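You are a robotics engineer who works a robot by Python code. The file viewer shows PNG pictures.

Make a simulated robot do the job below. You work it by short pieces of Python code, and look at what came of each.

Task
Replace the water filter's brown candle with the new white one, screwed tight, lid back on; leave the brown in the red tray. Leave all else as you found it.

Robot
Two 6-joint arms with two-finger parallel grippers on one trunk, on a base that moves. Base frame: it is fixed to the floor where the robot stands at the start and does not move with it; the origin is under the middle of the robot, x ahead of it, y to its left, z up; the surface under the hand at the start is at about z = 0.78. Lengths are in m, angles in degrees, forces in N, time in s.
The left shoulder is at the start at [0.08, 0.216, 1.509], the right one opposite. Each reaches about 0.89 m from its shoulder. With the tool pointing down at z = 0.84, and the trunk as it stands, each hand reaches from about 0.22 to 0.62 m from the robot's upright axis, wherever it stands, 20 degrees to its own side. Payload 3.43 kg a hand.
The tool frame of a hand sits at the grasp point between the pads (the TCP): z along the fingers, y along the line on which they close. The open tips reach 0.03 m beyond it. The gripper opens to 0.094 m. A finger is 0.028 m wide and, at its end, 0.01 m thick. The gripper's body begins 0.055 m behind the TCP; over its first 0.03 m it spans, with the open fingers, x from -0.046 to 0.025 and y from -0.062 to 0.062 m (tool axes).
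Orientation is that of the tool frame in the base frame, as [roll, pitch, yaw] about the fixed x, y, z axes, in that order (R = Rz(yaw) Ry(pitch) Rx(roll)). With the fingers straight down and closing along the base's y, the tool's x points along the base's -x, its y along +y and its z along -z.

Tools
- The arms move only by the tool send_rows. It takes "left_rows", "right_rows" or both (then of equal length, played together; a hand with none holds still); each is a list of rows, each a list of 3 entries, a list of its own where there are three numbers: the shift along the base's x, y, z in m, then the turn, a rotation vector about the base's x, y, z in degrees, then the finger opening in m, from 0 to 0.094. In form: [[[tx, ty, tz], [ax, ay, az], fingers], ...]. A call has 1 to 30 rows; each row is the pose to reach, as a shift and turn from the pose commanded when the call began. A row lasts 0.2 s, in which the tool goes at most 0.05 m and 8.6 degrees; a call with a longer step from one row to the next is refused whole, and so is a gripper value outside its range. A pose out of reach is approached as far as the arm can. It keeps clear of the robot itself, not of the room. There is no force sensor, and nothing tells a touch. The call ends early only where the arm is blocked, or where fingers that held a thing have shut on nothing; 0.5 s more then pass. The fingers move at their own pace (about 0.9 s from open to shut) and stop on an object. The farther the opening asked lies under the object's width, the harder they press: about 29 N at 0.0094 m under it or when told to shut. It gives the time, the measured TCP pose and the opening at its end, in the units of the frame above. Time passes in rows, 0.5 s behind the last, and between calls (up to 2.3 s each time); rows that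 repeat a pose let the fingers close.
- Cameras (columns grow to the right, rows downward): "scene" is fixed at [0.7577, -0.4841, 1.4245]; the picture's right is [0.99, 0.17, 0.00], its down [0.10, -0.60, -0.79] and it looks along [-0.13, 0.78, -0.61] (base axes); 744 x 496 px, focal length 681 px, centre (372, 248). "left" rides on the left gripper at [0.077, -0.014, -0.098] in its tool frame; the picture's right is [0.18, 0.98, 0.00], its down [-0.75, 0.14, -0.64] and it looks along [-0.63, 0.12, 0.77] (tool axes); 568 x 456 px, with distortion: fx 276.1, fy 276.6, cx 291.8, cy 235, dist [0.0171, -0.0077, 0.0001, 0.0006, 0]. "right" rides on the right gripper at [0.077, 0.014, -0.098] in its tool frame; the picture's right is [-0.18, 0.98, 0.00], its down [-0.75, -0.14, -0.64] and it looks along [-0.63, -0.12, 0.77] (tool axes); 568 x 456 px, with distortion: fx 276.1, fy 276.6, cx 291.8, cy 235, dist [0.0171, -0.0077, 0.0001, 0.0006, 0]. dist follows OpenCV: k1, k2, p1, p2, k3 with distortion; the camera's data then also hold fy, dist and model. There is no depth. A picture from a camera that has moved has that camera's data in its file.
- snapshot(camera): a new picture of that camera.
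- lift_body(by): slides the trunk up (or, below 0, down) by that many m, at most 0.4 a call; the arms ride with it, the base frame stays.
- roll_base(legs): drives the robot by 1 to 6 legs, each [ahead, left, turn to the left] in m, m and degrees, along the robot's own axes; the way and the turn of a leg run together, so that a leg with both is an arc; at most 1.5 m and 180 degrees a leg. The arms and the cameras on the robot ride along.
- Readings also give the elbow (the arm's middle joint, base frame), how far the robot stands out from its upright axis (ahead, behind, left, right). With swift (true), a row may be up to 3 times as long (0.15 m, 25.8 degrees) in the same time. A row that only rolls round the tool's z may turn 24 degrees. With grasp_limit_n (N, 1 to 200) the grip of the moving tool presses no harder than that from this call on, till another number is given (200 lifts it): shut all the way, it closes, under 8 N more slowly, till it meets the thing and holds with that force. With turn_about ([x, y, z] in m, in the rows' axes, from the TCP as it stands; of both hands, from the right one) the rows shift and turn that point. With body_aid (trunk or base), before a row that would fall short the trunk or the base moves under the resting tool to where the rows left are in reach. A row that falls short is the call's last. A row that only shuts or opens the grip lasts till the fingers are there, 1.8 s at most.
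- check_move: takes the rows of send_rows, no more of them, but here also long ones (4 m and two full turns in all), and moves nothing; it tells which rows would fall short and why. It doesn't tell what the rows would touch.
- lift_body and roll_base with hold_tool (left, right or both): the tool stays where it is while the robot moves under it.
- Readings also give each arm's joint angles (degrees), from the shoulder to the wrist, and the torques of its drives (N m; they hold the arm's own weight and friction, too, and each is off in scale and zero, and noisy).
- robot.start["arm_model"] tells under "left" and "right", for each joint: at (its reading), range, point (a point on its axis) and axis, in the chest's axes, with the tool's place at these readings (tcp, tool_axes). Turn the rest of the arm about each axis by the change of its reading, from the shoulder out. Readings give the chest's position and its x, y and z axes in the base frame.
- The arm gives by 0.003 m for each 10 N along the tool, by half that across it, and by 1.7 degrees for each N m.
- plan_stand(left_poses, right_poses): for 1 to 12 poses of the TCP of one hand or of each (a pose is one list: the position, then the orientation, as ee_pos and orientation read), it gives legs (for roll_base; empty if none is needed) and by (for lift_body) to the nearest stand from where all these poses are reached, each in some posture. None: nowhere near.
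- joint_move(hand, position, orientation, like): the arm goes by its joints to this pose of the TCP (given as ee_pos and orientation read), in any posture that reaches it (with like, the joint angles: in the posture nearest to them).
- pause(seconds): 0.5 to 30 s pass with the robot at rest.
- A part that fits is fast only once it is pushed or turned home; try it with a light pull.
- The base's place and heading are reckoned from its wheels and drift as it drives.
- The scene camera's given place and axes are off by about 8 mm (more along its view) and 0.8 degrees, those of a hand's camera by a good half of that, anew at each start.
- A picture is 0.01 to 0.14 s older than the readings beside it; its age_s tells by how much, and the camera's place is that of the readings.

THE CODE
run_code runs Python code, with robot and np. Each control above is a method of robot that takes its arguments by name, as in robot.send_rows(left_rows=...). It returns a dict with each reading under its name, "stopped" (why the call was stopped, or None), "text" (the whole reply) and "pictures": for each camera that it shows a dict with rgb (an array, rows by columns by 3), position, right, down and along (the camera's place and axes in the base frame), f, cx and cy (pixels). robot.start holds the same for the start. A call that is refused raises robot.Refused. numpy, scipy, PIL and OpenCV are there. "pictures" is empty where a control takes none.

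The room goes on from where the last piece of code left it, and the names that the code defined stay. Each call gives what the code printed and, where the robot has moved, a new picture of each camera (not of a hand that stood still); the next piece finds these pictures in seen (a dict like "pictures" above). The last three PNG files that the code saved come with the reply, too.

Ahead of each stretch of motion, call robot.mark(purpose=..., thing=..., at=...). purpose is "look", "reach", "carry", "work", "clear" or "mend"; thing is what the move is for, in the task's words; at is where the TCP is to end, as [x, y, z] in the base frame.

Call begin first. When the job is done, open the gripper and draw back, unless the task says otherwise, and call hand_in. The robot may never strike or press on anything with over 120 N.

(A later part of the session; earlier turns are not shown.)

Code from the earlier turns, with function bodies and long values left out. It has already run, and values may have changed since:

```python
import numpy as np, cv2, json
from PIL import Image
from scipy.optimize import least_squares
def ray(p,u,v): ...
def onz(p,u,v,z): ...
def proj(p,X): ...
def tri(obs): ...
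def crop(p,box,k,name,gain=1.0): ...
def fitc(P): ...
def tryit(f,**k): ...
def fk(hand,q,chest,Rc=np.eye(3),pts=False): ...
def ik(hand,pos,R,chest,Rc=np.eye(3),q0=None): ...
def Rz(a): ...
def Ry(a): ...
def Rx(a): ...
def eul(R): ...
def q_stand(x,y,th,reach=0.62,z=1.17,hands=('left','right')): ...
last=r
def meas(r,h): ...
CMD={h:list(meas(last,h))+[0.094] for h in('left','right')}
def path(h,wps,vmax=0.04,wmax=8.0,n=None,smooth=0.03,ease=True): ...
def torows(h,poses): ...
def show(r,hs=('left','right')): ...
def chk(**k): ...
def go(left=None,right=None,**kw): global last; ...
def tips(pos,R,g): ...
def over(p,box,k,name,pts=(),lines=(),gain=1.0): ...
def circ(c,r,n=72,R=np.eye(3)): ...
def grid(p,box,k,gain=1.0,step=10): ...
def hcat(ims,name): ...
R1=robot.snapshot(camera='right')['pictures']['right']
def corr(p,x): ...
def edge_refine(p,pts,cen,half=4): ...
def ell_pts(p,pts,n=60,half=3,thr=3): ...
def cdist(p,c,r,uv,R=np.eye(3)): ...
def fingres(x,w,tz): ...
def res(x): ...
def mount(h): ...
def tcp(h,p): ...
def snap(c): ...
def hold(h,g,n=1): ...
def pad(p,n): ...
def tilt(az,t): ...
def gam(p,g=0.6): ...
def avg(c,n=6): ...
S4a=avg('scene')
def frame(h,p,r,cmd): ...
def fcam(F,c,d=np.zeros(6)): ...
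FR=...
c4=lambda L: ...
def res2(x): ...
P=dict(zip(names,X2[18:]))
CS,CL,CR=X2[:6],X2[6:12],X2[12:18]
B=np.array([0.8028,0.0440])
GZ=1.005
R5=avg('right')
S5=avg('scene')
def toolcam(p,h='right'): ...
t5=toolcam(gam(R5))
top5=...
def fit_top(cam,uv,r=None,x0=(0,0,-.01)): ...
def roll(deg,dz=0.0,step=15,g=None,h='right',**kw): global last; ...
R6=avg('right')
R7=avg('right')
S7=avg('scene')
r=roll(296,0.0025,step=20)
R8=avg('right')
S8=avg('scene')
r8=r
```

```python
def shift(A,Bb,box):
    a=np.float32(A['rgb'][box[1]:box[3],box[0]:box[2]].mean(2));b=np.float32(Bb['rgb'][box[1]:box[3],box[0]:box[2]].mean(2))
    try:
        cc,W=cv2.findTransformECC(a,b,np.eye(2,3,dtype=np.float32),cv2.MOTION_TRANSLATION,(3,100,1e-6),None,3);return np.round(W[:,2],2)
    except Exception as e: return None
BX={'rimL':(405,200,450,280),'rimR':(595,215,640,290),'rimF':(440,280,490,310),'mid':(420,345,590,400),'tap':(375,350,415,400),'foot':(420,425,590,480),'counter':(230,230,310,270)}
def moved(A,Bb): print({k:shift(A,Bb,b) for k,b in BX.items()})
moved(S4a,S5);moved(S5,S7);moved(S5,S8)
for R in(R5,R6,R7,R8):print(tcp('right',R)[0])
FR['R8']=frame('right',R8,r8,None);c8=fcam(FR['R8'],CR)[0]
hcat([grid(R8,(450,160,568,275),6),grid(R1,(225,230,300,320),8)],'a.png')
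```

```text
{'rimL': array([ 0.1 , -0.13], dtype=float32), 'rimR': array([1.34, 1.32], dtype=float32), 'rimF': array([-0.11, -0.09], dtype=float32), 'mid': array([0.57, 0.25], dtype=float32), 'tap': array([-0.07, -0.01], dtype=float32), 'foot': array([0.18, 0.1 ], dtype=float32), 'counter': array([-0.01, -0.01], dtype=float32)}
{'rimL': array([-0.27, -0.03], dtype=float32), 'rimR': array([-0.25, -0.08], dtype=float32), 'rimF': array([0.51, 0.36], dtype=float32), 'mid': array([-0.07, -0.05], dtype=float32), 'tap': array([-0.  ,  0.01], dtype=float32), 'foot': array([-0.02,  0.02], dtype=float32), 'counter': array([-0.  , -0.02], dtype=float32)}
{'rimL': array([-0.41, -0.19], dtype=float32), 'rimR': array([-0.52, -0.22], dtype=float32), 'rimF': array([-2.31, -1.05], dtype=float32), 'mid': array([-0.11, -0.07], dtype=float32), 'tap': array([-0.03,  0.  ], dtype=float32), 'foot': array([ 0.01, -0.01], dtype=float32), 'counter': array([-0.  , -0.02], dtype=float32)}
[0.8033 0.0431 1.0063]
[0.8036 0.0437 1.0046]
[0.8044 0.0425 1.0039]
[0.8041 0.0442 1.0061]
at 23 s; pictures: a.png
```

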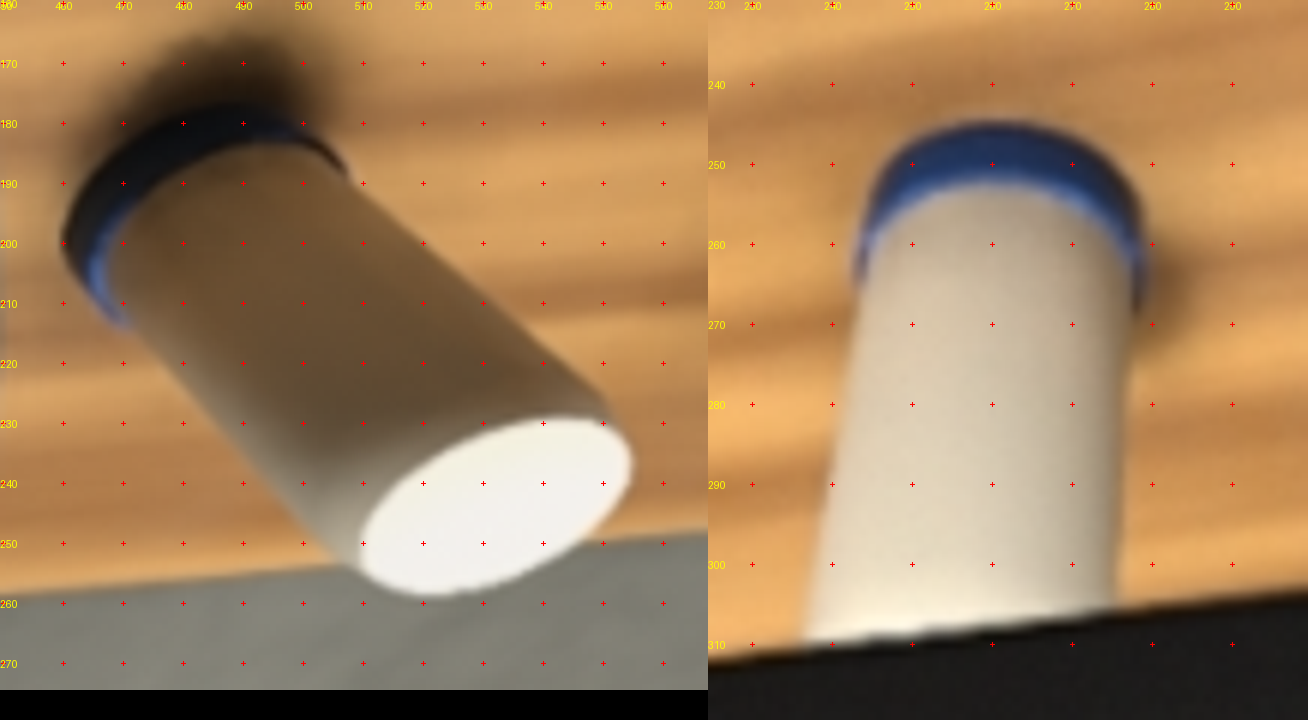

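```python
r=go(right=[(np.array([0.8033,0.044,1.0068]),CMD['right'][1],0.056)])
r=roll(-326,0,step=23.5)
R9=avg('right');r9=r;print(tcp('right',R9)[0])
t9=toolcam(gam(R9));top9=ell_pts(t9,top5,48,3,1.5);print(fit_top(t9,top9,0.02),fit_top(t5,top5,0.02))
r=go(right=hold('right',0.0))
r=roll(140,0.0025,step=20)
R10=avg('right');S10=avg('scene');print(tcp('right',R10)[0]);moved(S5,S10)
```

```text
t 23.9 stopped None chest [0.0814, -0.0209, 1.5083]
right [0.8034, 0.0443, 1.0072] [180.0, 0.3, 7.0] 0.0558 
   q [2.5, 49.2, 0.0, 31.7, 0.0, -81.2, -164.9] tq [-0.44, 27.58, -0.23, 6.18, 0.03, 0.04, 0.06] 
   cmd [0.8033 0.044  1.0068] [180.   0.   7.]
t 27.1 stopped None chest [0.0811, -0.0203, 1.5093]
right [0.8025, 0.045, 1.0073] [-180.0, 0.1, 40.9] 0.0558 
   q [2.5, 48.3, 0.0, 33.4, -0.1, -81.7, 161.3] tq [-0.77, 27.63, -0.37, 6.9, -0.01, 0.13, 0.04] 
   cmd [0.8033 0.044  1.0068] [180.   0.  41.]
[0.8029 0.0435 1.0074]
(array([-0.0008, -0.    , -0.0071]), np.float64(0.6335485325395152)) (array([-0.001 ,  0.0001, -0.0082]), np.float64(0.4000249519480589))
t 28.2 stopped None chest [0.0814, -0.0204, 1.5093]
right [0.8029, 0.045, 1.0078] [-180.0, 0.1, 40.9] 0.0456 
   q [2.5, 48.4, 0.0, 33.4, -0.1, -81.8, 161.3] tq [-0.43, 28.49, -0.12, 6.38, 0.16, -0.21, 0.11] 
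   cmd [0.8033 0.044  1.0068] [180.   0.  41.]
t 30.1 stopped None chest [0.0814, -0.0203, 1.5093]
right [0.8034, 0.0445, 1.0087] [-179.9, 0.1, -179.2] 0.0456 
   q [2.5, 48.2, 0.0, 33.8, 0.0, -81.9, 21.2] tq [-0.25, 31.84, -0.2, 7.95, 0.02, 0.25, -0.04] 
   cmd [0.8033 0.044  1.0093] [-180.    0. -179.]
[0.8035 0.0433 1.0096]
{'rimL': array([-0.51, -0.1 ], dtype=float32), 'rimR': array([-0.55, -0.12], dtype=float32), 'rimF': array([-0.6 , -0.21], dtype=float32), 'mid': array([-0.07, -0.07], dtype=float32), 'tap': array([-0.03, -0.01], dtype=float32), 'foot': array([-0.02, -0.01], dtype=float32), 'counter': array([-0.,  0.], dtype=float32)}
at 30 s; pictures: scene, right
```

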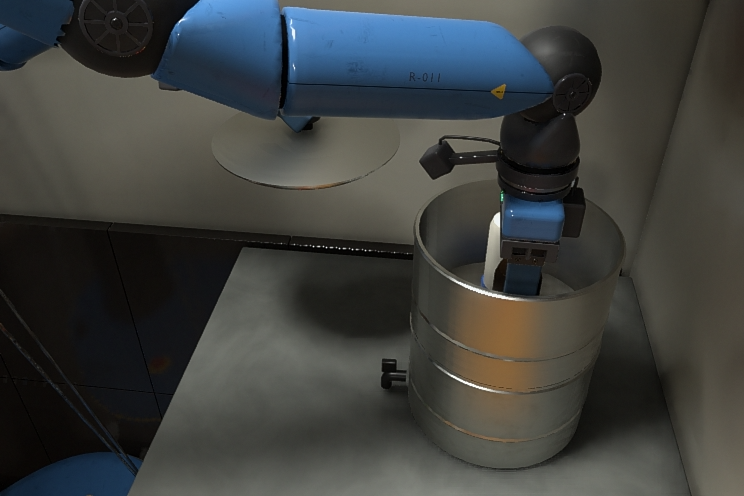

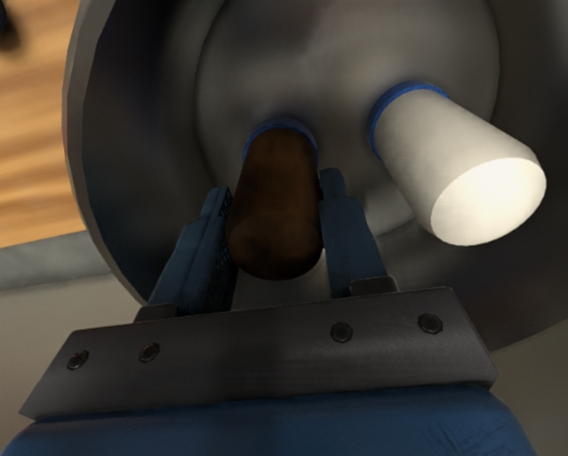

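```python
r=go(right=path('right',[(CMD['right'][0]+[0,0,.005],None,None)],n=2))
R11=avg('right');S11=avg('scene');print(tcp('right',R11)[0]);moved(S10,S11)
hcat([grid(gam(R,.6),(215,100,440,300),3) for R in(R10,R11)],'a.png')
```

```text
t 30.8 stopped None chest [0.0821, -0.0201, 1.5086]
right [0.8042, 0.0441, 1.0094] [-179.3, 0.0, -179.2] 0.0456 
   q [2.3, 48.0, 0.0, 34.8, -0.6, -83.0, 21.6] tq [-0.79, 35.86, -0.19, 9.3, 0.36, 0.04, 0.08] 
   cmd [0.8033 0.044  1.0143] [-180.    0. -179.]
[0.8033 0.0431 1.0109]
{'rimL': array([ 1.14, -1.85], dtype=float32), 'rimR': array([ 1.11, -0.74], dtype=float32), 'rimF': array([ 0.77, -2.79], dtype=float32), 'mid': array([-0.31, -0.07], dtype=float32), 'tap': array([-0.02,  0.03], dtype=float32), 'foot': array([-0.01,  0.01], dtype=float32), 'counter': array([ 0.01, -0.02], dtype=float32)}
at 31 s; pictures: scene, a.png
```

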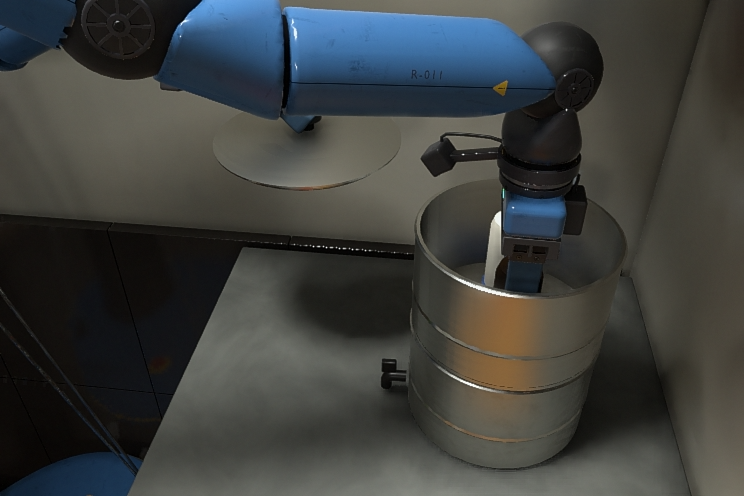

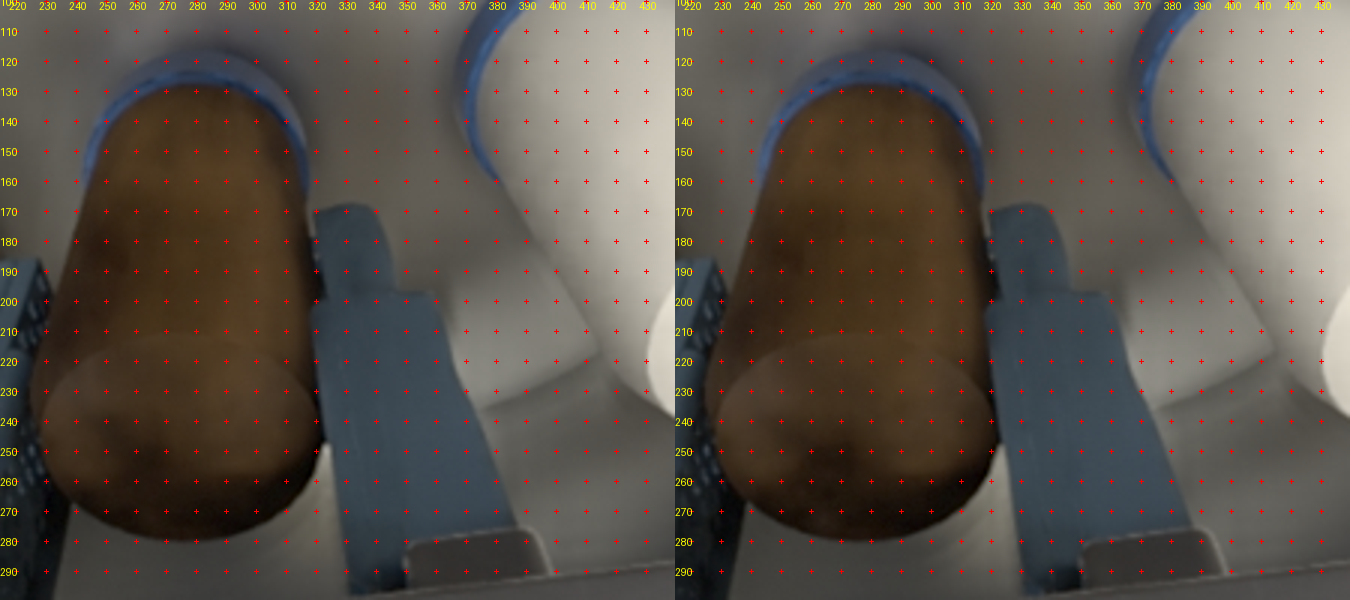

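```python
def roll2(deg,z0,z1,step=20,h='right',pre=1):
    global last
    n=int(np.ceil(abs(deg)/step));g=float(CMD[h][2]);zc=CMD[h][0][2]
    rows=[[[0,0,float(z0-zc)],[0,0,0],g]]*pre+[[[0,0,float(z0+(z1-z0)*(i+1)/n-zc)],[0,0,float(deg*(i+1)/n)],g] for i in range(n)]
    r=robot.send_rows(**{h+'_rows':rows})
    CMD[h]=[CMD[h][0]+[0,0,z1-zc],Rz(deg)@CMD[h][1],g];last=r;show(r,[h])
    if r['stopped']:print(r['text'])
    return r
r=roll2(186,1.0082,1.0105)
R12=avg('right');S12=avg('scene');r12=r;print(tcp('right',R12)[0]);moved(S5,S12)
hcat([grid(gam(R,.5),(100,100,340,310),3) for R in(R8,R12)],'a.png')
hcat([grid(gam(R,.5),(470,230,570,310),7) for R in(S8,S12)],'c.png')
```

```text
t 33.4 stopped None chest [0.0804, -0.0202, 1.5087]
right [0.8035, 0.0441, 1.0082] [-179.9, 0.1, 7.2] 0.0456 
   q [2.5, 48.3, 0.0, 33.8, 0.0, -82.2, -164.9] tq [-0.61, 29.23, -0.14, 7.58, 0.12, -0.25, 0.12] 
   cmd [0.8033 0.044  1.0105] [180.   0.   7.]
[0.8042 0.044  1.0096]
{'rimL': array([ 0.21, -0.11], dtype=float32), 'rimR': array([ 0.1 , -0.09], dtype=float32), 'rimF': array([-1.83, -1.04], dtype=float32), 'mid': array([-0.  , -0.01], dtype=float32), 'tap': array([-0.05,  0.02], dtype=float32), 'foot': array([-0.  ,  0.02], dtype=float32), 'counter': array([ 0.01, -0.  ], dtype=float32)}
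at 33 s; pictures: scene, right, a.png, c.png
```

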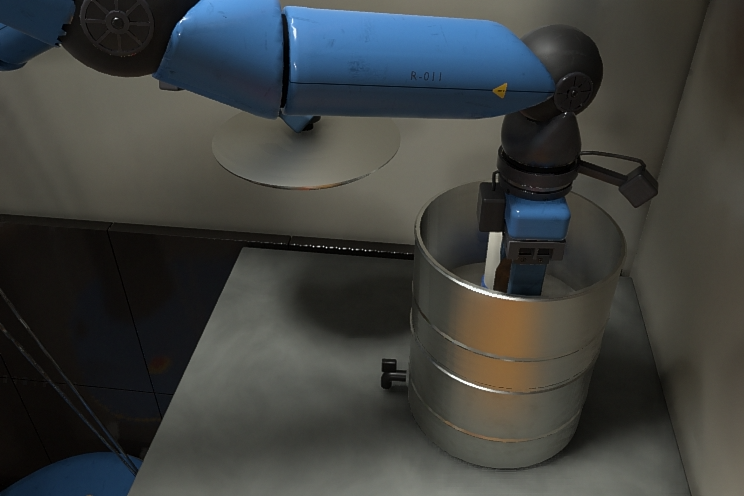

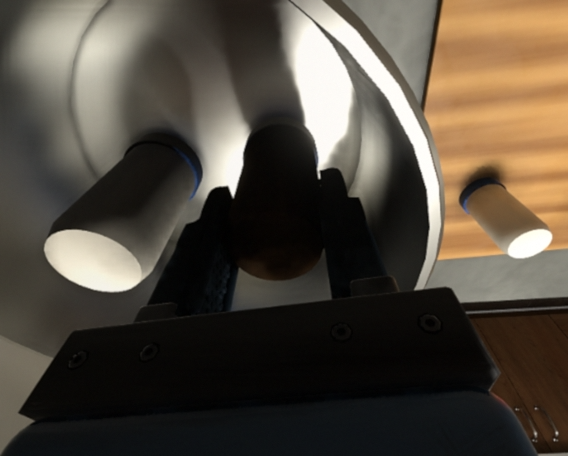

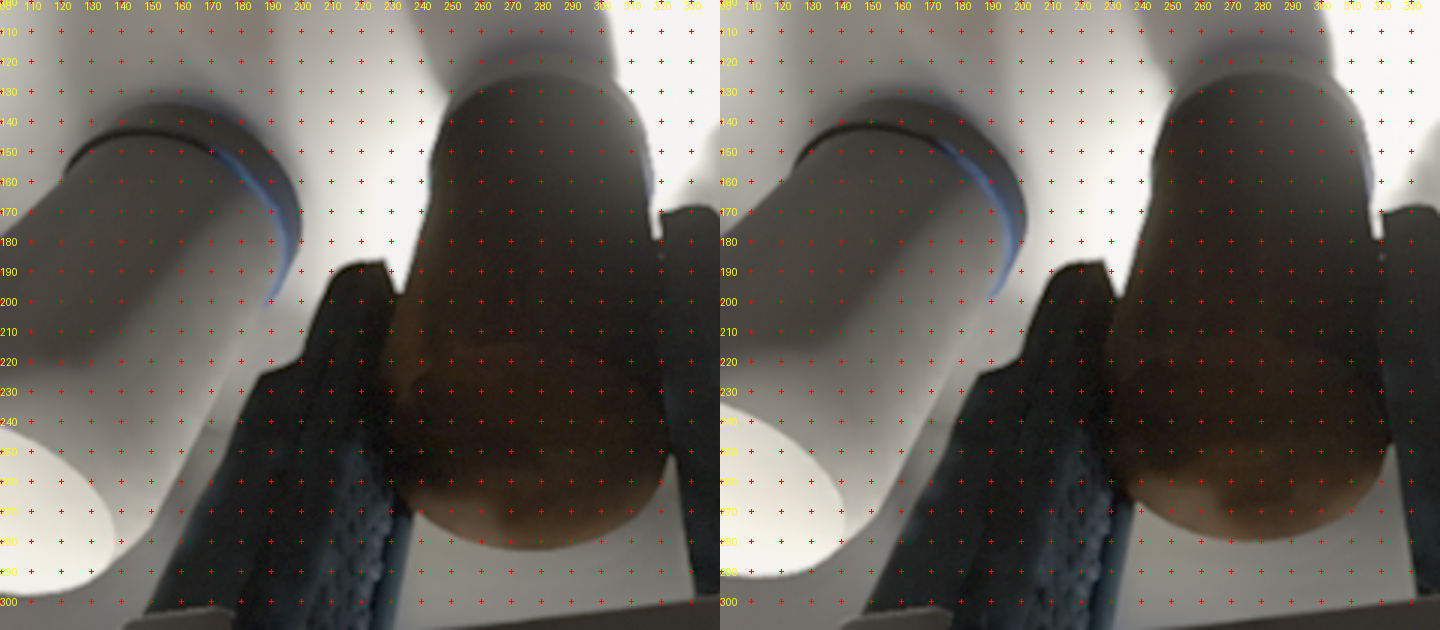

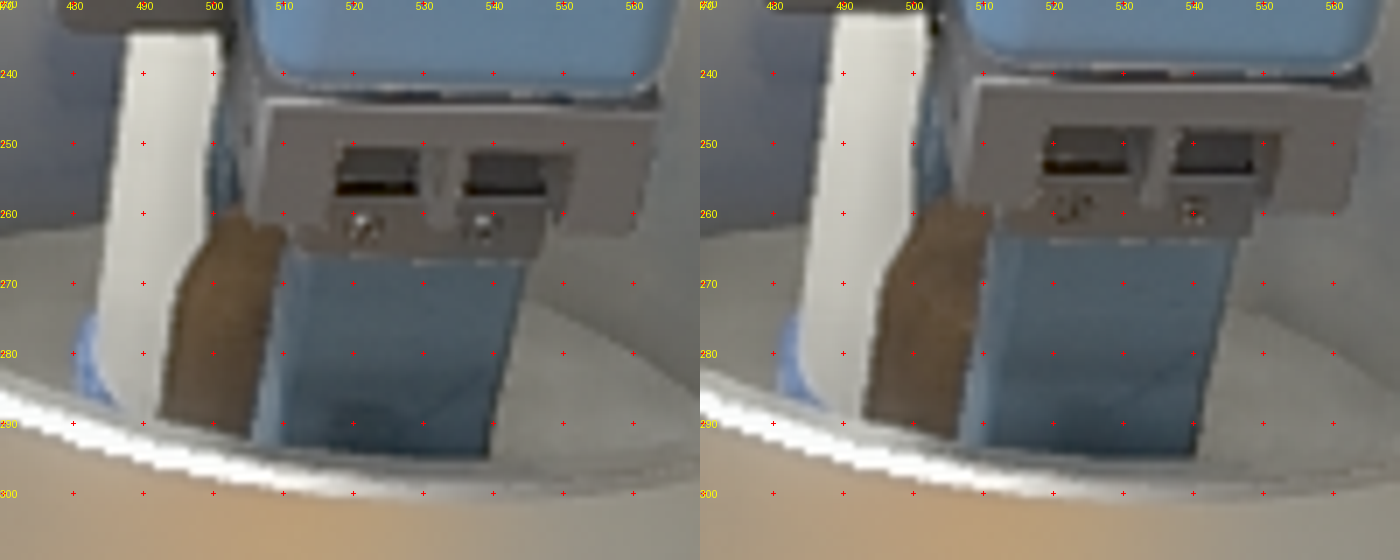

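```python
r=go(right=path('right',[(CMD['right'][0]+[0,0,.003],None,None)],n=2))
R13=avg('right');S13=avg('scene');print(tcp('right',R13)[0]);moved(S12,S13)
print('other candle in hand cam',shift(R12,R13,(35,215,160,300)),'hand in scene',shift(S12,S13,(510,200,560,262)))
```

```text
t 34.2 stopped None chest [0.0824, -0.0205, 1.5089]
right [0.8025, 0.0446, 1.0105] [179.6, 0.3, 6.9] 0.0456 
   q [2.4, 48.3, 0.0, 34.2, -0.3, -82.7, -164.7] tq [-0.58, 34.59, 0.0, 9.03, 0.04, 0.11, 0.12] 
   cmd [0.8033 0.044  1.0135] [180.   0.   7.]
[0.8034 0.043  1.0103]
{'rimL': array([ 0.1 , -0.74], dtype=float32), 'rimR': array([-0.04, -0.24], dtype=float32), 'rimF': array([ 0.77, -0.91], dtype=float32), 'mid': array([-0.06, -0.03], dtype=float32), 'tap': array([-0.01, -0.01], dtype=float32), 'foot': array([-0.01, -0.  ], dtype=float32), 'counter': array([-0.01, -0.01], dtype=float32)}
other candle in hand cam [-0.06 -0.05] hand in scene [ 0.19 -1.41]
at 34 s; pictures: scene
```

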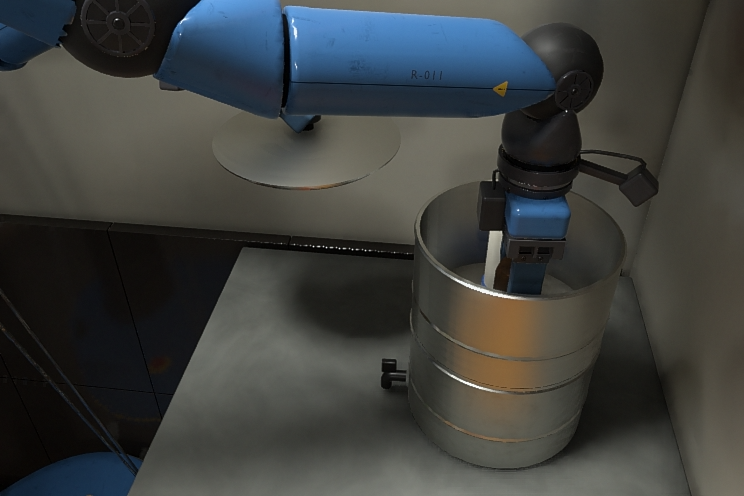

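```python
from scipy.ndimage import map_coordinates,gaussian_filter
def unwrap(R,zt):
    t=toolcam(R);g=np.linspace(-.021,.021,260);xx,yy=np.meshgrid(g,g,indexing='ij')
    uv=proj(t,np.stack([xx.ravel()-.001,yy.ravel(),np.full(xx.size,zt)],1))
    a=map_coordinates(np.float32(R['rgb'][...,0]),[uv[:,1],uv[:,0]],order=1).reshape(xx.shape)
    an=np.radians(np.linspace(-50,70,260));zz,aa=np.meshgrid(np.linspace(zt+.085,zt+.008,300),an,indexing='ij')
    uv=proj(t,np.stack([.023*np.cos(aa).ravel()-.001,.023*np.sin(aa).ravel(),zz.ravel()],1))
    b=map_coordinates(np.float32(R['rgb'][...,0]),[uv[:,1],uv[:,0]],order=1).reshape(zz.shape)
    n=lambda a:np.clip(128+900*(gaussian_filter(a,4)/gaussian_filter(a,25)-1),0,255)
    return Image.fromarray(np.vstack([n(b),n(a)]).astype(np.uint8)).convert('RGB')
hcat([unwrap(R,z) for R,z in((R6,-.0085),(R7,-.0085),(R8,-.0085),(R9,-.007),(R10,-.007),(R12,-.007))],'a.png')
```

```text
at 34 s; pictures: a.png
```

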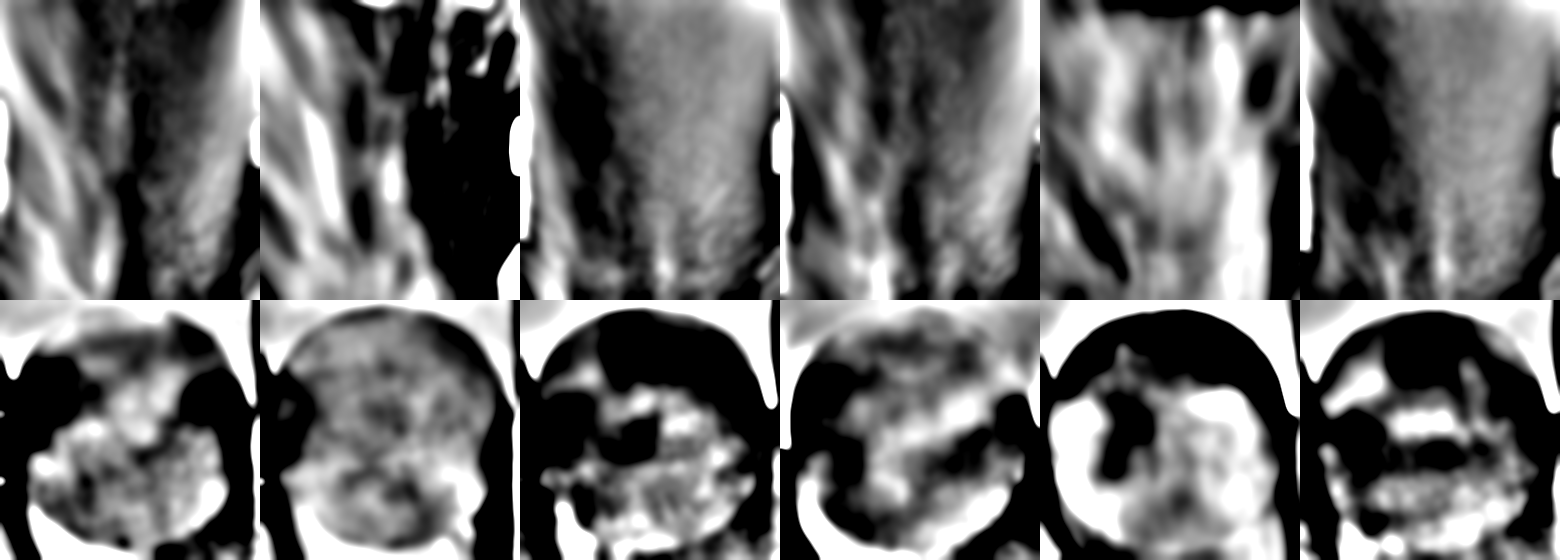

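```python
p_=np.array([0.8035,0.044,1.0085])
r=go(right=[(p_,CMD['right'][1],0.0),(p_,CMD['right'][1],0.056)])
r=roll(-326,-0.001,step=23.5)
R14=avg('right');print(tcp('right',R14)[0])
t_=toolcam(gam(R14));print(fit_top(t_,ell_pts(t_,top5,48,3,1.5),0.02))
r=go(right=hold('right',0.0))
r=roll(326,0.004,step=20)
R15=avg('right');S15=avg('scene');r15=r;print(tcp('right',R15)[0]);moved(S12,S15)
print('other candle in hand cam',shift(R12,R15,(35,215,160,300)),shift(R8,R12,(35,215,160,300)),'hand in scene',shift(S12,S15,(510,200,560,262)))
```

```text
t 35.2 stopped None chest [0.081, -0.0202, 1.5077]
right [0.8031, 0.0441, 1.0088] [180.0, 0.1, 6.9] 0.0561 
   q [2.5, 48.7, 0.0, 33.0, 0.0, -81.7, -164.8] tq [-0.2, 27.22, -0.04, 6.82, 0.04, -0.04, -0.02] 
   cmd [0.8035 0.044  1.0085] [180.   0.   7.]
t 38.4 stopped None chest [0.0809, -0.0203, 1.5077]
right [0.8025, 0.045, 1.0075] [-179.8, 0.3, 41.0] 0.0561 
   q [2.5, 49.2, 0.0, 31.8, 0.1, -81.3, 161.2] tq [-0.34, 27.7, 0.0, 6.7, 0.0, -0.05, 0.04] 
   cmd [0.8035 0.044  1.0075] [180.   0.  41.]
[0.8047 0.0428 1.0079]
(array([-0.0017,  0.0006, -0.0079]), np.float64(1.0037430176304691))
t 39.6 stopped None chest [0.0812, -0.0202, 1.5077]
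right [0.8023, 0.0447, 1.0074] [-179.9, 0.2, 41.0] 0.045 
   q [2.5, 48.8, 0.0, 32.6, 0.0, -81.6, 161.1] tq [-0.56, 27.77, -0.12, 6.83, 0.13, -0.12, 0.14] 
   cmd [0.8035 0.044  1.0075] [180.   0.  41.]
t 43.4 stopped None chest [0.0811, -0.0213, 1.5075]
right [0.8038, 0.0451, 1.0103] [-179.9, 0.2, 7.0] 0.045 
   q [2.5, 48.2, 0.0, 34.2, 0.1, -82.5, -164.9] tq [-0.15, 32.2, -0.36, 9.14, 0.01, -0.17, 0.1] 
   cmd [0.8035 0.044  1.0115] [180.   0.   7.]
[0.8037 0.0447 1.0105]
{'rimL': array([-0.61, -0.08], dtype=float32), 'rimR': array([-0.62, -0.12], dtype=float32), 'rimF': array([-0.46, -0.11], dtype=float32), 'mid': array([-0.18, -0.09], dtype=float32), 'tap': array([-0.01, -0.02], dtype=float32), 'foot': array([ 0.02, -0.02], dtype=float32), 'counter': array([-0.01, -0.01], dtype=float32)}
other candle in hand cam [ 0.66 -0.46] [ 4.77 -6.  ] hand in scene [-0.2  -0.18]
at 43 s; pictures: scene
```

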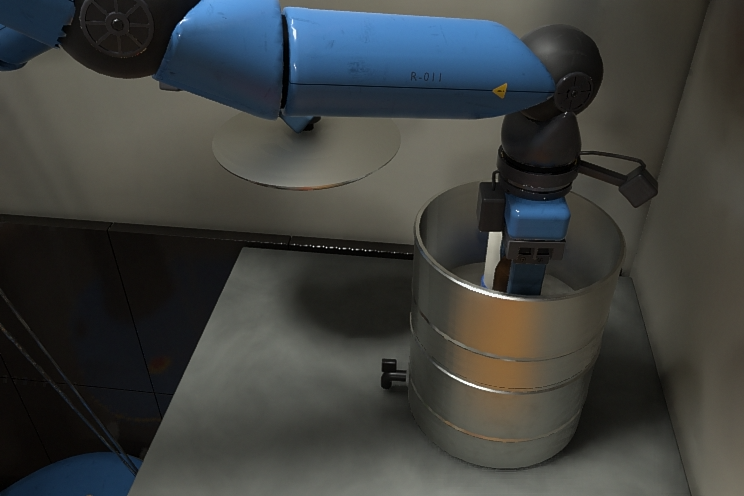

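```python
def refit(cam,c,r,half=3,thr=2,mask=None,n=72,free='xyz',it=2):
    c=np.array(c,float)
    for _ in range(it):
        Q=proj(cam,circ(c,r,n));T=np.roll(Q[:-1],-1,0)-np.roll(Q[:-1],1,0);N=np.stack([T[:,1],-T[:,0]],1);N/=np.linalg.norm(N,axis=1)[:,None];Q=Q[:-1]
        H,W=cam['rgb'].shape[:2];ok=(Q[:,0]>5)&(Q[:,1]>5)&(Q[:,0]<W-5)&(Q[:,1]<H-5)
        if mask is not None: ok&=mask(Q)
        e=edge_refine(cam,Q[ok],N[ok],half);uv=e[(e[:,2]>thr)&(e[:,3]>0),:2]
        idx=['xyzr'.index(k) for k in free];v=np.r_[c,r]
        def f(q):
            w=v.copy();w[idx]=q;return cdist(cam,w[:3],w[3],uv)
        g=least_squares(f,v[idx],x_scale=.001,loss='soft_l1',f_scale=.5);v[idx]=g.x;c,r=v[:3],v[3];half=2
    return v,round(float(np.std(g.fun)),2),uv
for nm,R in(('R5',R5),('R8',R8),('R9',R9),('R10',R10),('R12',R12),('R14',R14),('R15',R15)):
    t=toolcam(gam(R));p_,R_=tcp('right',R)
    g0=R_.T@(np.array([P['gx'],P['gy'],P['tz2']])-p_)
    a=refit(t,g0,.02,half=7,thr=5,it=3)
    b=refit(t,[-.001,0,-.008],.02,half=4,thr=2,mask=lambda Q:Q[:,1]>268,free='z')
    print(nm,'other',a[0],a[1],'brown z',b[0][2].round(4),b[1],'rise mm',round((a[0][2]-b[0][2])*1000,2),'dist',np.hypot(*a[0][:2]).round(4))
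c1=fcam(FR['R1'],CR)[0]
wt=[(509.7,251),(514,241),(528,231.5),(543,228.7),(554.7,236),(550,247),(537,255.5),(521,258.5)]
wb8=[(460,200),(462,192),(472,181.5),(486,176.5),(497,179)];wb1=[(245.5,252),(251,246.5),(260,244.5),(270,246.5),(277,253)]
wc8=[(467,205),(470,195),(480,186),(494,183)];wc1=[(247,257),(252,253.7),(260,252.3),(270,254.5),(275,258.5)]
g=least_squares(lambda q:np.r_[cdist(c8,[q[0],q[1],q[2]],.02,wt),cdist(c8,[q[0],q[1],q[3]],q[5],wb8),cdist(c1,[q[0],q[1],q[3]],q[5],wb1),cdist(c8,[q[0],q[1],q[4]],.023,wc8),cdist(c1,[q[0],q[1],q[4]],.023,wc1)],[.69,-.21,.89,.79,.8,.025],x_scale=.001)
print(g.x,np.round(g.fun,1));WC=g.x
hcat([grid(gam(R,.5),(470,240,530,300),6) for R in(S5,S8,S12,S15)],'c.png')
hcat([grid(gam(R,.45),(220,90,340,200),4) for R in(R5,R9,R14)],'a.png')
```

```text
R5 other [ 0.0497 -0.0667 -0.0098  0.02  ] 0.21 brown z -0.0082 0.16 rise mm -1.58 dist 0.0832
R8 other [ 0.0033 -0.0836 -0.0085  0.02  ] 0.17 brown z -0.0088 0.46 rise mm 0.33 dist 0.0836
R9 other [ 0.0495 -0.067  -0.0067  0.02  ] 0.25 brown z -0.0069 0.11 rise mm 0.23 dist 0.0833
R10 other [ 0.0047  0.0834 -0.0053  0.02  ] 0.15 brown z -0.0069 0.37 rise mm 1.54 dist 0.0835
R12 other [ 0.0034 -0.0835 -0.0049  0.02  ] 0.23 brown z -0.0069 0.25 rise mm 2.01 dist 0.0835
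R14 other [ 0.0487 -0.0667 -0.0059  0.02  ] 0.22 brown z -0.0083 0.71 rise mm 2.41 dist 0.0826
R15 other [ 0.0032 -0.0836 -0.0044  0.02  ] 0.22 brown z -0.0086 0.34 rise mm 4.25 dist 0.0837
[ 0.6783 -0.203   0.8885  0.7892  0.8038  0.0239] [ 0.5  0.8  0.8  0.1 -0.4  0.8  1.   0.6  0.9  0.6  0.5 -0.  -0.8  1.2
  0.4 -0.5 -1.  -1.6 -0.   0.8  1.2 -0.2  0.5 -0.  -0.5 -0.9 -1.3]
at 43 s; pictures: c.png, a.png
```

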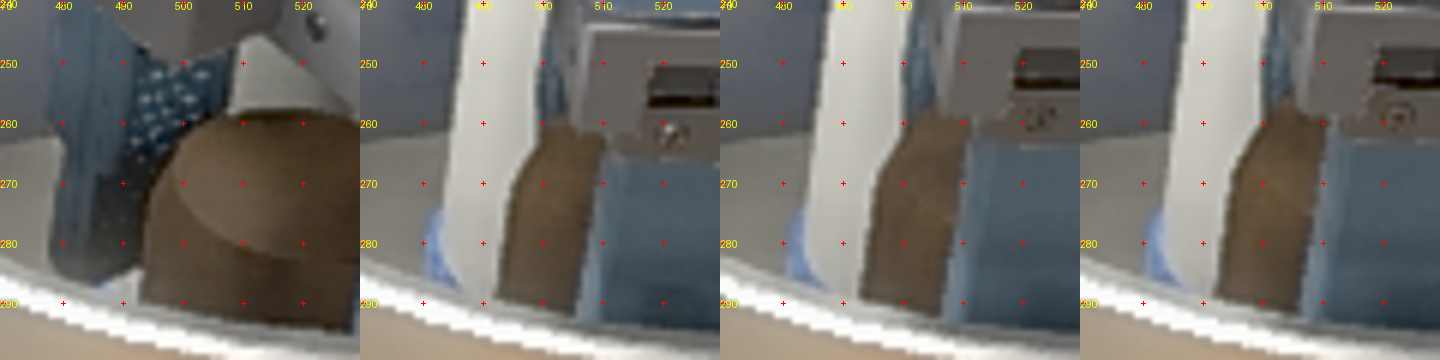

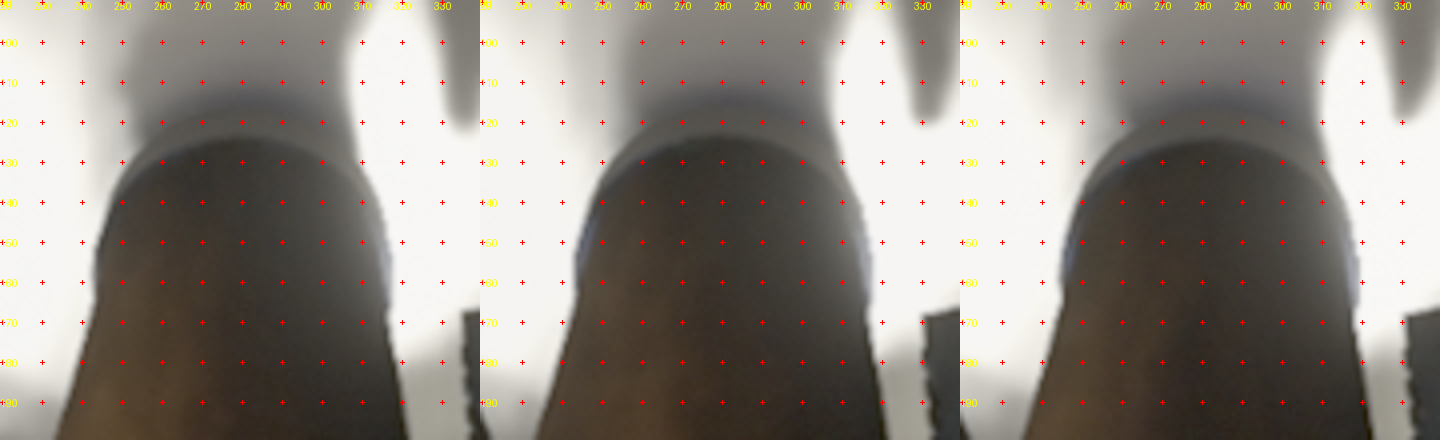

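```python
def rise(R):
    t=toolcam(gam(R));p_,R_=tcp('right',R)
    a=refit(t,R_.T@(np.array([P['gx'],P['gy'],P['tz2']])-p_),.02,half=7,thr=5,it=3)
    b=refit(t,[-.001,0,-.008],.02,half=4,thr=2,mask=lambda Q:Q[:,1]>268,free='z')
    print('other',a[0],a[1],'held z',b[0][2].round(4),b[1],'rise mm',round((a[0][2]-b[0][2])*1000,2));return (a[0][2]-b[0][2])*1000
p_=np.array([0.8035,0.044,1.0095])
r=go(right=[(p_,CMD['right'][1],0.056)])
r=roll(-326,0,step=23.5)
r=go(right=hold('right',0.0))
R16=avg('right');rise(R16)
r=roll(326,0.0042,step=22)
R17=avg('right');S17=avg('scene');r17=r;print(tcp('right',R17)[0]);moved(S15,S17);rise(R17)
```

```text
t 44.4 stopped None chest [0.0803, -0.0208, 1.5075]
right [0.8029, 0.0451, 1.0097] [-179.9, 0.2, 7.0] 0.0559 
   q [2.5, 48.4, 0.0, 33.7, 0.1, -82.3, -164.9] tq [-0.2, 27.02, -0.33, 6.59, -0.03, -0.01, 0.03] 
   cmd [0.8035 0.044  1.0095] [180.   0.   7.]
t 47.6 stopped None chest [0.0803, -0.0208, 1.5075]
right [0.8036, 0.0457, 1.0086] [-179.7, 0.0, 40.8] 0.0559 
   q [2.5, 48.7, 0.0, 33.1, 0.1, -81.9, 161.3] tq [-0.3, 27.64, 0.13, 6.39, 0.02, 0.05, 0.01] 
   cmd [0.8035 0.044  1.0095] [180.   0.  41.]
t 48.9 stopped None chest [0.0802, -0.0209, 1.5075]
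right [0.8031, 0.0456, 1.0085] [-179.7, 0.1, 40.9] 0.0453 
   q [2.5, 48.6, 0.0, 33.3, 0.1, -82.1, 161.2] tq [0.0, 29.52, 0.14, 7.16, 0.01, 0.39, 0.05] 
   cmd [0.8035 0.044  1.0095] [180.   0.  41.]
other [ 0.0492 -0.0674 -0.004   0.02  ] 0.27 held z -0.0081 0.22 rise mm 4.05
t 52.3 stopped None chest [0.0805, -0.0211, 1.5084]
right [0.8028, 0.0453, 1.012] [-179.9, 0.1, 7.0] 0.0453 
   q [2.6, 48.0, 0.0, 34.8, 0.2, -82.9, -164.8] tq [-0.13, 32.01, -0.29, 8.75, 0.05, -0.16, -0.01] 
   cmd [0.8035 0.044  1.0137] [180.   0.   7.]
[0.8039 0.0439 1.0112]
{'rimL': array([0.47, 0.14], dtype=float32), 'rimR': array([0.46, 0.03], dtype=float32), 'rimF': array([0.21, 0.09], dtype=float32), 'mid': array([0.19, 0.12], dtype=float32), 'tap': array([ 0.03, -0.01], dtype=float32), 'foot': array([0.01, 0.01], dtype=float32), 'counter': array([-0.,  0.], dtype=float32)}
other [ 0.0026 -0.0837 -0.0024  0.02  ] 0.22 held z -0.008 0.22 rise mm 5.67
at 52 s; pictures: scene
```

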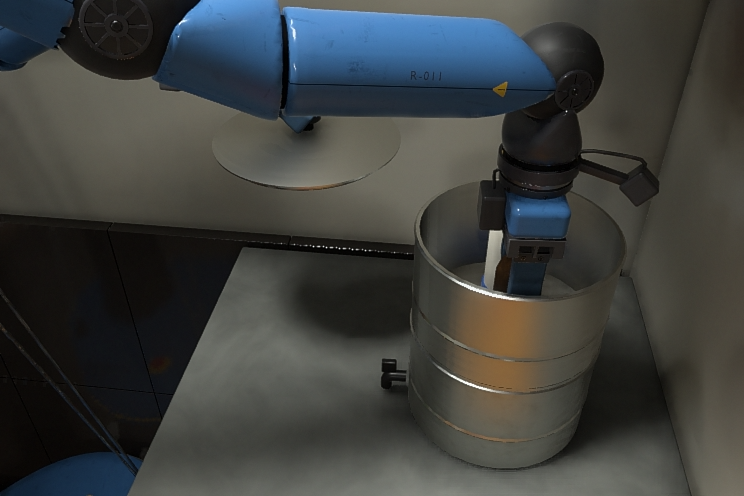

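```python
p_=np.array([0.8035,0.044,1.0113])
r=go(right=[(p_,CMD['right'][1],0.056)])
r=roll(-326,0,step=23.5)
r=go(right=hold('right',0.0))
R18=avg('right');rise(R18)
r=roll(326,0.0042,step=22)
R19=avg('right');S19=avg('scene');r19=r;print(tcp('right',R19)[0]);moved(S17,S19);rise(R19)
```

```text
t 53.2 stopped None chest [0.0806, -0.0212, 1.5085]
right [0.8027, 0.0454, 1.0124] [-179.8, 0.2, 7.0] 0.0565 
   q [2.6, 48.2, 0.0, 34.4, 0.2, -82.7, -164.9] tq [-0.34, 27.13, -0.2, 6.88, 0.04, 0.04, 0.04] 
   cmd [0.8035 0.044  1.0113] [180.   0.   7.]
t 56.4 stopped None chest [0.0801, -0.0213, 1.5085]
right [0.8031, 0.045, 1.0113] [-179.7, 0.1, 40.9] 0.0565 
   q [2.6, 48.5, 0.0, 33.8, 0.2, -82.6, 161.1] tq [-0.12, 28.32, -0.4, 6.54, -0.01, 0.03, -0.01] 
   cmd [0.8035 0.044  1.0113] [180.   0.  41.]
t 57.7 stopped None chest [0.0809, -0.0217, 1.5092]
right [0.8032, 0.0449, 1.0114] [180.0, 0.4, 40.9] 0.0451 
   q [2.4, 48.8, 0.0, 33.4, -0.3, -82.5, 161.3] tq [-0.39, 29.32, -0.14, 7.9, 0.01, 0.32, 0.09] 
   cmd [0.8035 0.044  1.0113] [180.   0.  41.]
other [ 0.049  -0.0674 -0.0023  0.02  ] 0.2 held z -0.0073 0.2 rise mm 4.99
t 61.5 stopped None chest [0.0794, -0.0192, 1.5087]
right [0.8026, 0.0455, 1.014] [180.0, 0.2, 7.0] 0.0451 
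   q [2.5, 48.0, 0.0, 35.6, -0.1, -83.7, -164.8] tq [-0.34, 28.8, 0.0, 7.52, -0.01, 0.0, 0.09] 
   cmd [0.8035 0.044  1.0155] [180.   0.   7.]
[0.8047 0.0432 1.016 ]
{'rimL': array([-0.24, -0.07], dtype=float32), 'rimR': array([-0.29, -0.1 ], dtype=float32), 'rimF': array([0.05, 0.12], dtype=float32), 'mid': array([-0.12, -0.07], dtype=float32), 'tap': array([-0.  ,  0.03], dtype=float32), 'foot': array([-0.03, -0.01], dtype=float32), 'counter': array([0.01, 0.01], dtype=float32)}
other [ 0.0029 -0.0834  0.0012  0.02  ] 0.22 held z -0.0072 0.23 rise mm 8.44
at 61 s; pictures: scene, right
```

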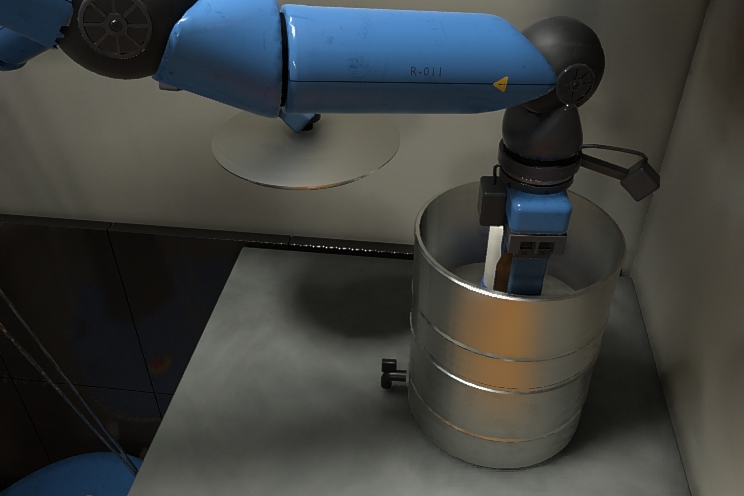

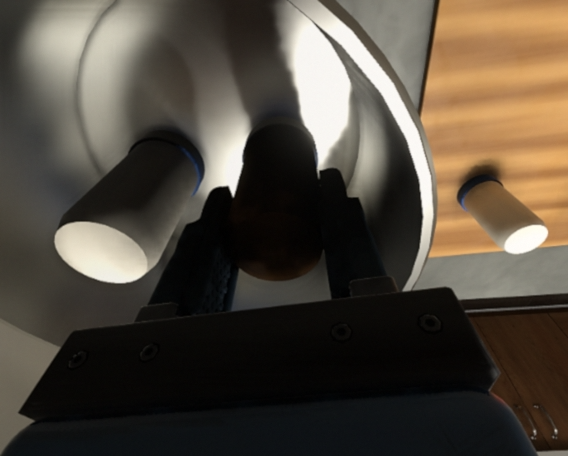

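```python
robot.mark(purpose="carry",thing="brown candle",at=[0.697,-0.425,0.885])
r=go(right=path('right',[(CMD['right'][0]+[0,0,.006],None,None)],n=2))
R20=avg('right');S20=avg('scene');moved(S19,S20);rr=rise(R20)
if rr>12.5:
    pr=path('right',[([0.8035,0.044,1.148],None,None)],vmax=0.03)
    r=go(right=pr)
    R21=avg('right');S21=avg('scene');r21=r;moved(S5,S21)
    grid(gam(R21),(200,40,360,200),6).save('a.png')
    grid(gam(S21),(470,100,600,300),5).save('b.png')
```

```text
t 62.3 stopped None chest [0.0793, -0.0193, 1.5087]
right [0.804, 0.0437, 1.0205] [180.0, 0.1, 7.0] 0.0451 
   q [2.5, 47.3, 0.0, 37.9, -0.1, -85.4, -164.8] tq [-0.41, 28.34, 0.05, 7.28, 0.01, -0.05, 0.03] 
   cmd [0.8035 0.044  1.0215] [180.   0.   7.]
{'rimL': array([0.  , 0.01], dtype=float32), 'rimR': array([ 0.  , -0.01], dtype=float32), 'rimF': array([0.03, 0.06], dtype=float32), 'mid': array([-0., -0.], dtype=float32), 'tap': array([ 0.02, -0.01], dtype=float32), 'foot': array([0.01, 0.  ], dtype=float32), 'counter': array([-0.,  0.], dtype=float32)}
other [ 0.0032 -0.0833  0.007   0.02  ] 0.22 held z -0.0072 0.27 rise mm 14.24
t 64.0 stopped None chest [0.0792, -0.0194, 1.5087]
right [0.8022, 0.0452, 1.1481] [180.0, 0.1, 7.0] 0.0451 
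   q [2.5, 47.2, 0.0, 61.1, -0.1, -108.5, -164.8] tq [-0.71, 28.0, -0.09, 7.52, -0.01, -0.05, 0.1] 
   cmd [0.8035 0.044  1.148 ] [180.   0.   7.]
{'rimL': array([-0.22, -0.13], dtype=float32), 'rimR': array([-0.41, -0.33], dtype=float32), 'rimF': array([-1.63, -0.77], dtype=float32), 'mid': array([-0.2 , -0.09], dtype=float32), 'tap': array([-0.  ,  0.02], dtype=float32), 'foot': array([-0.01, -0.02], dtype=float32), 'counter': array([0.02, 0.  ], dtype=float32)}
at 64 s; pictures: scene, right, a.png, b.png
```

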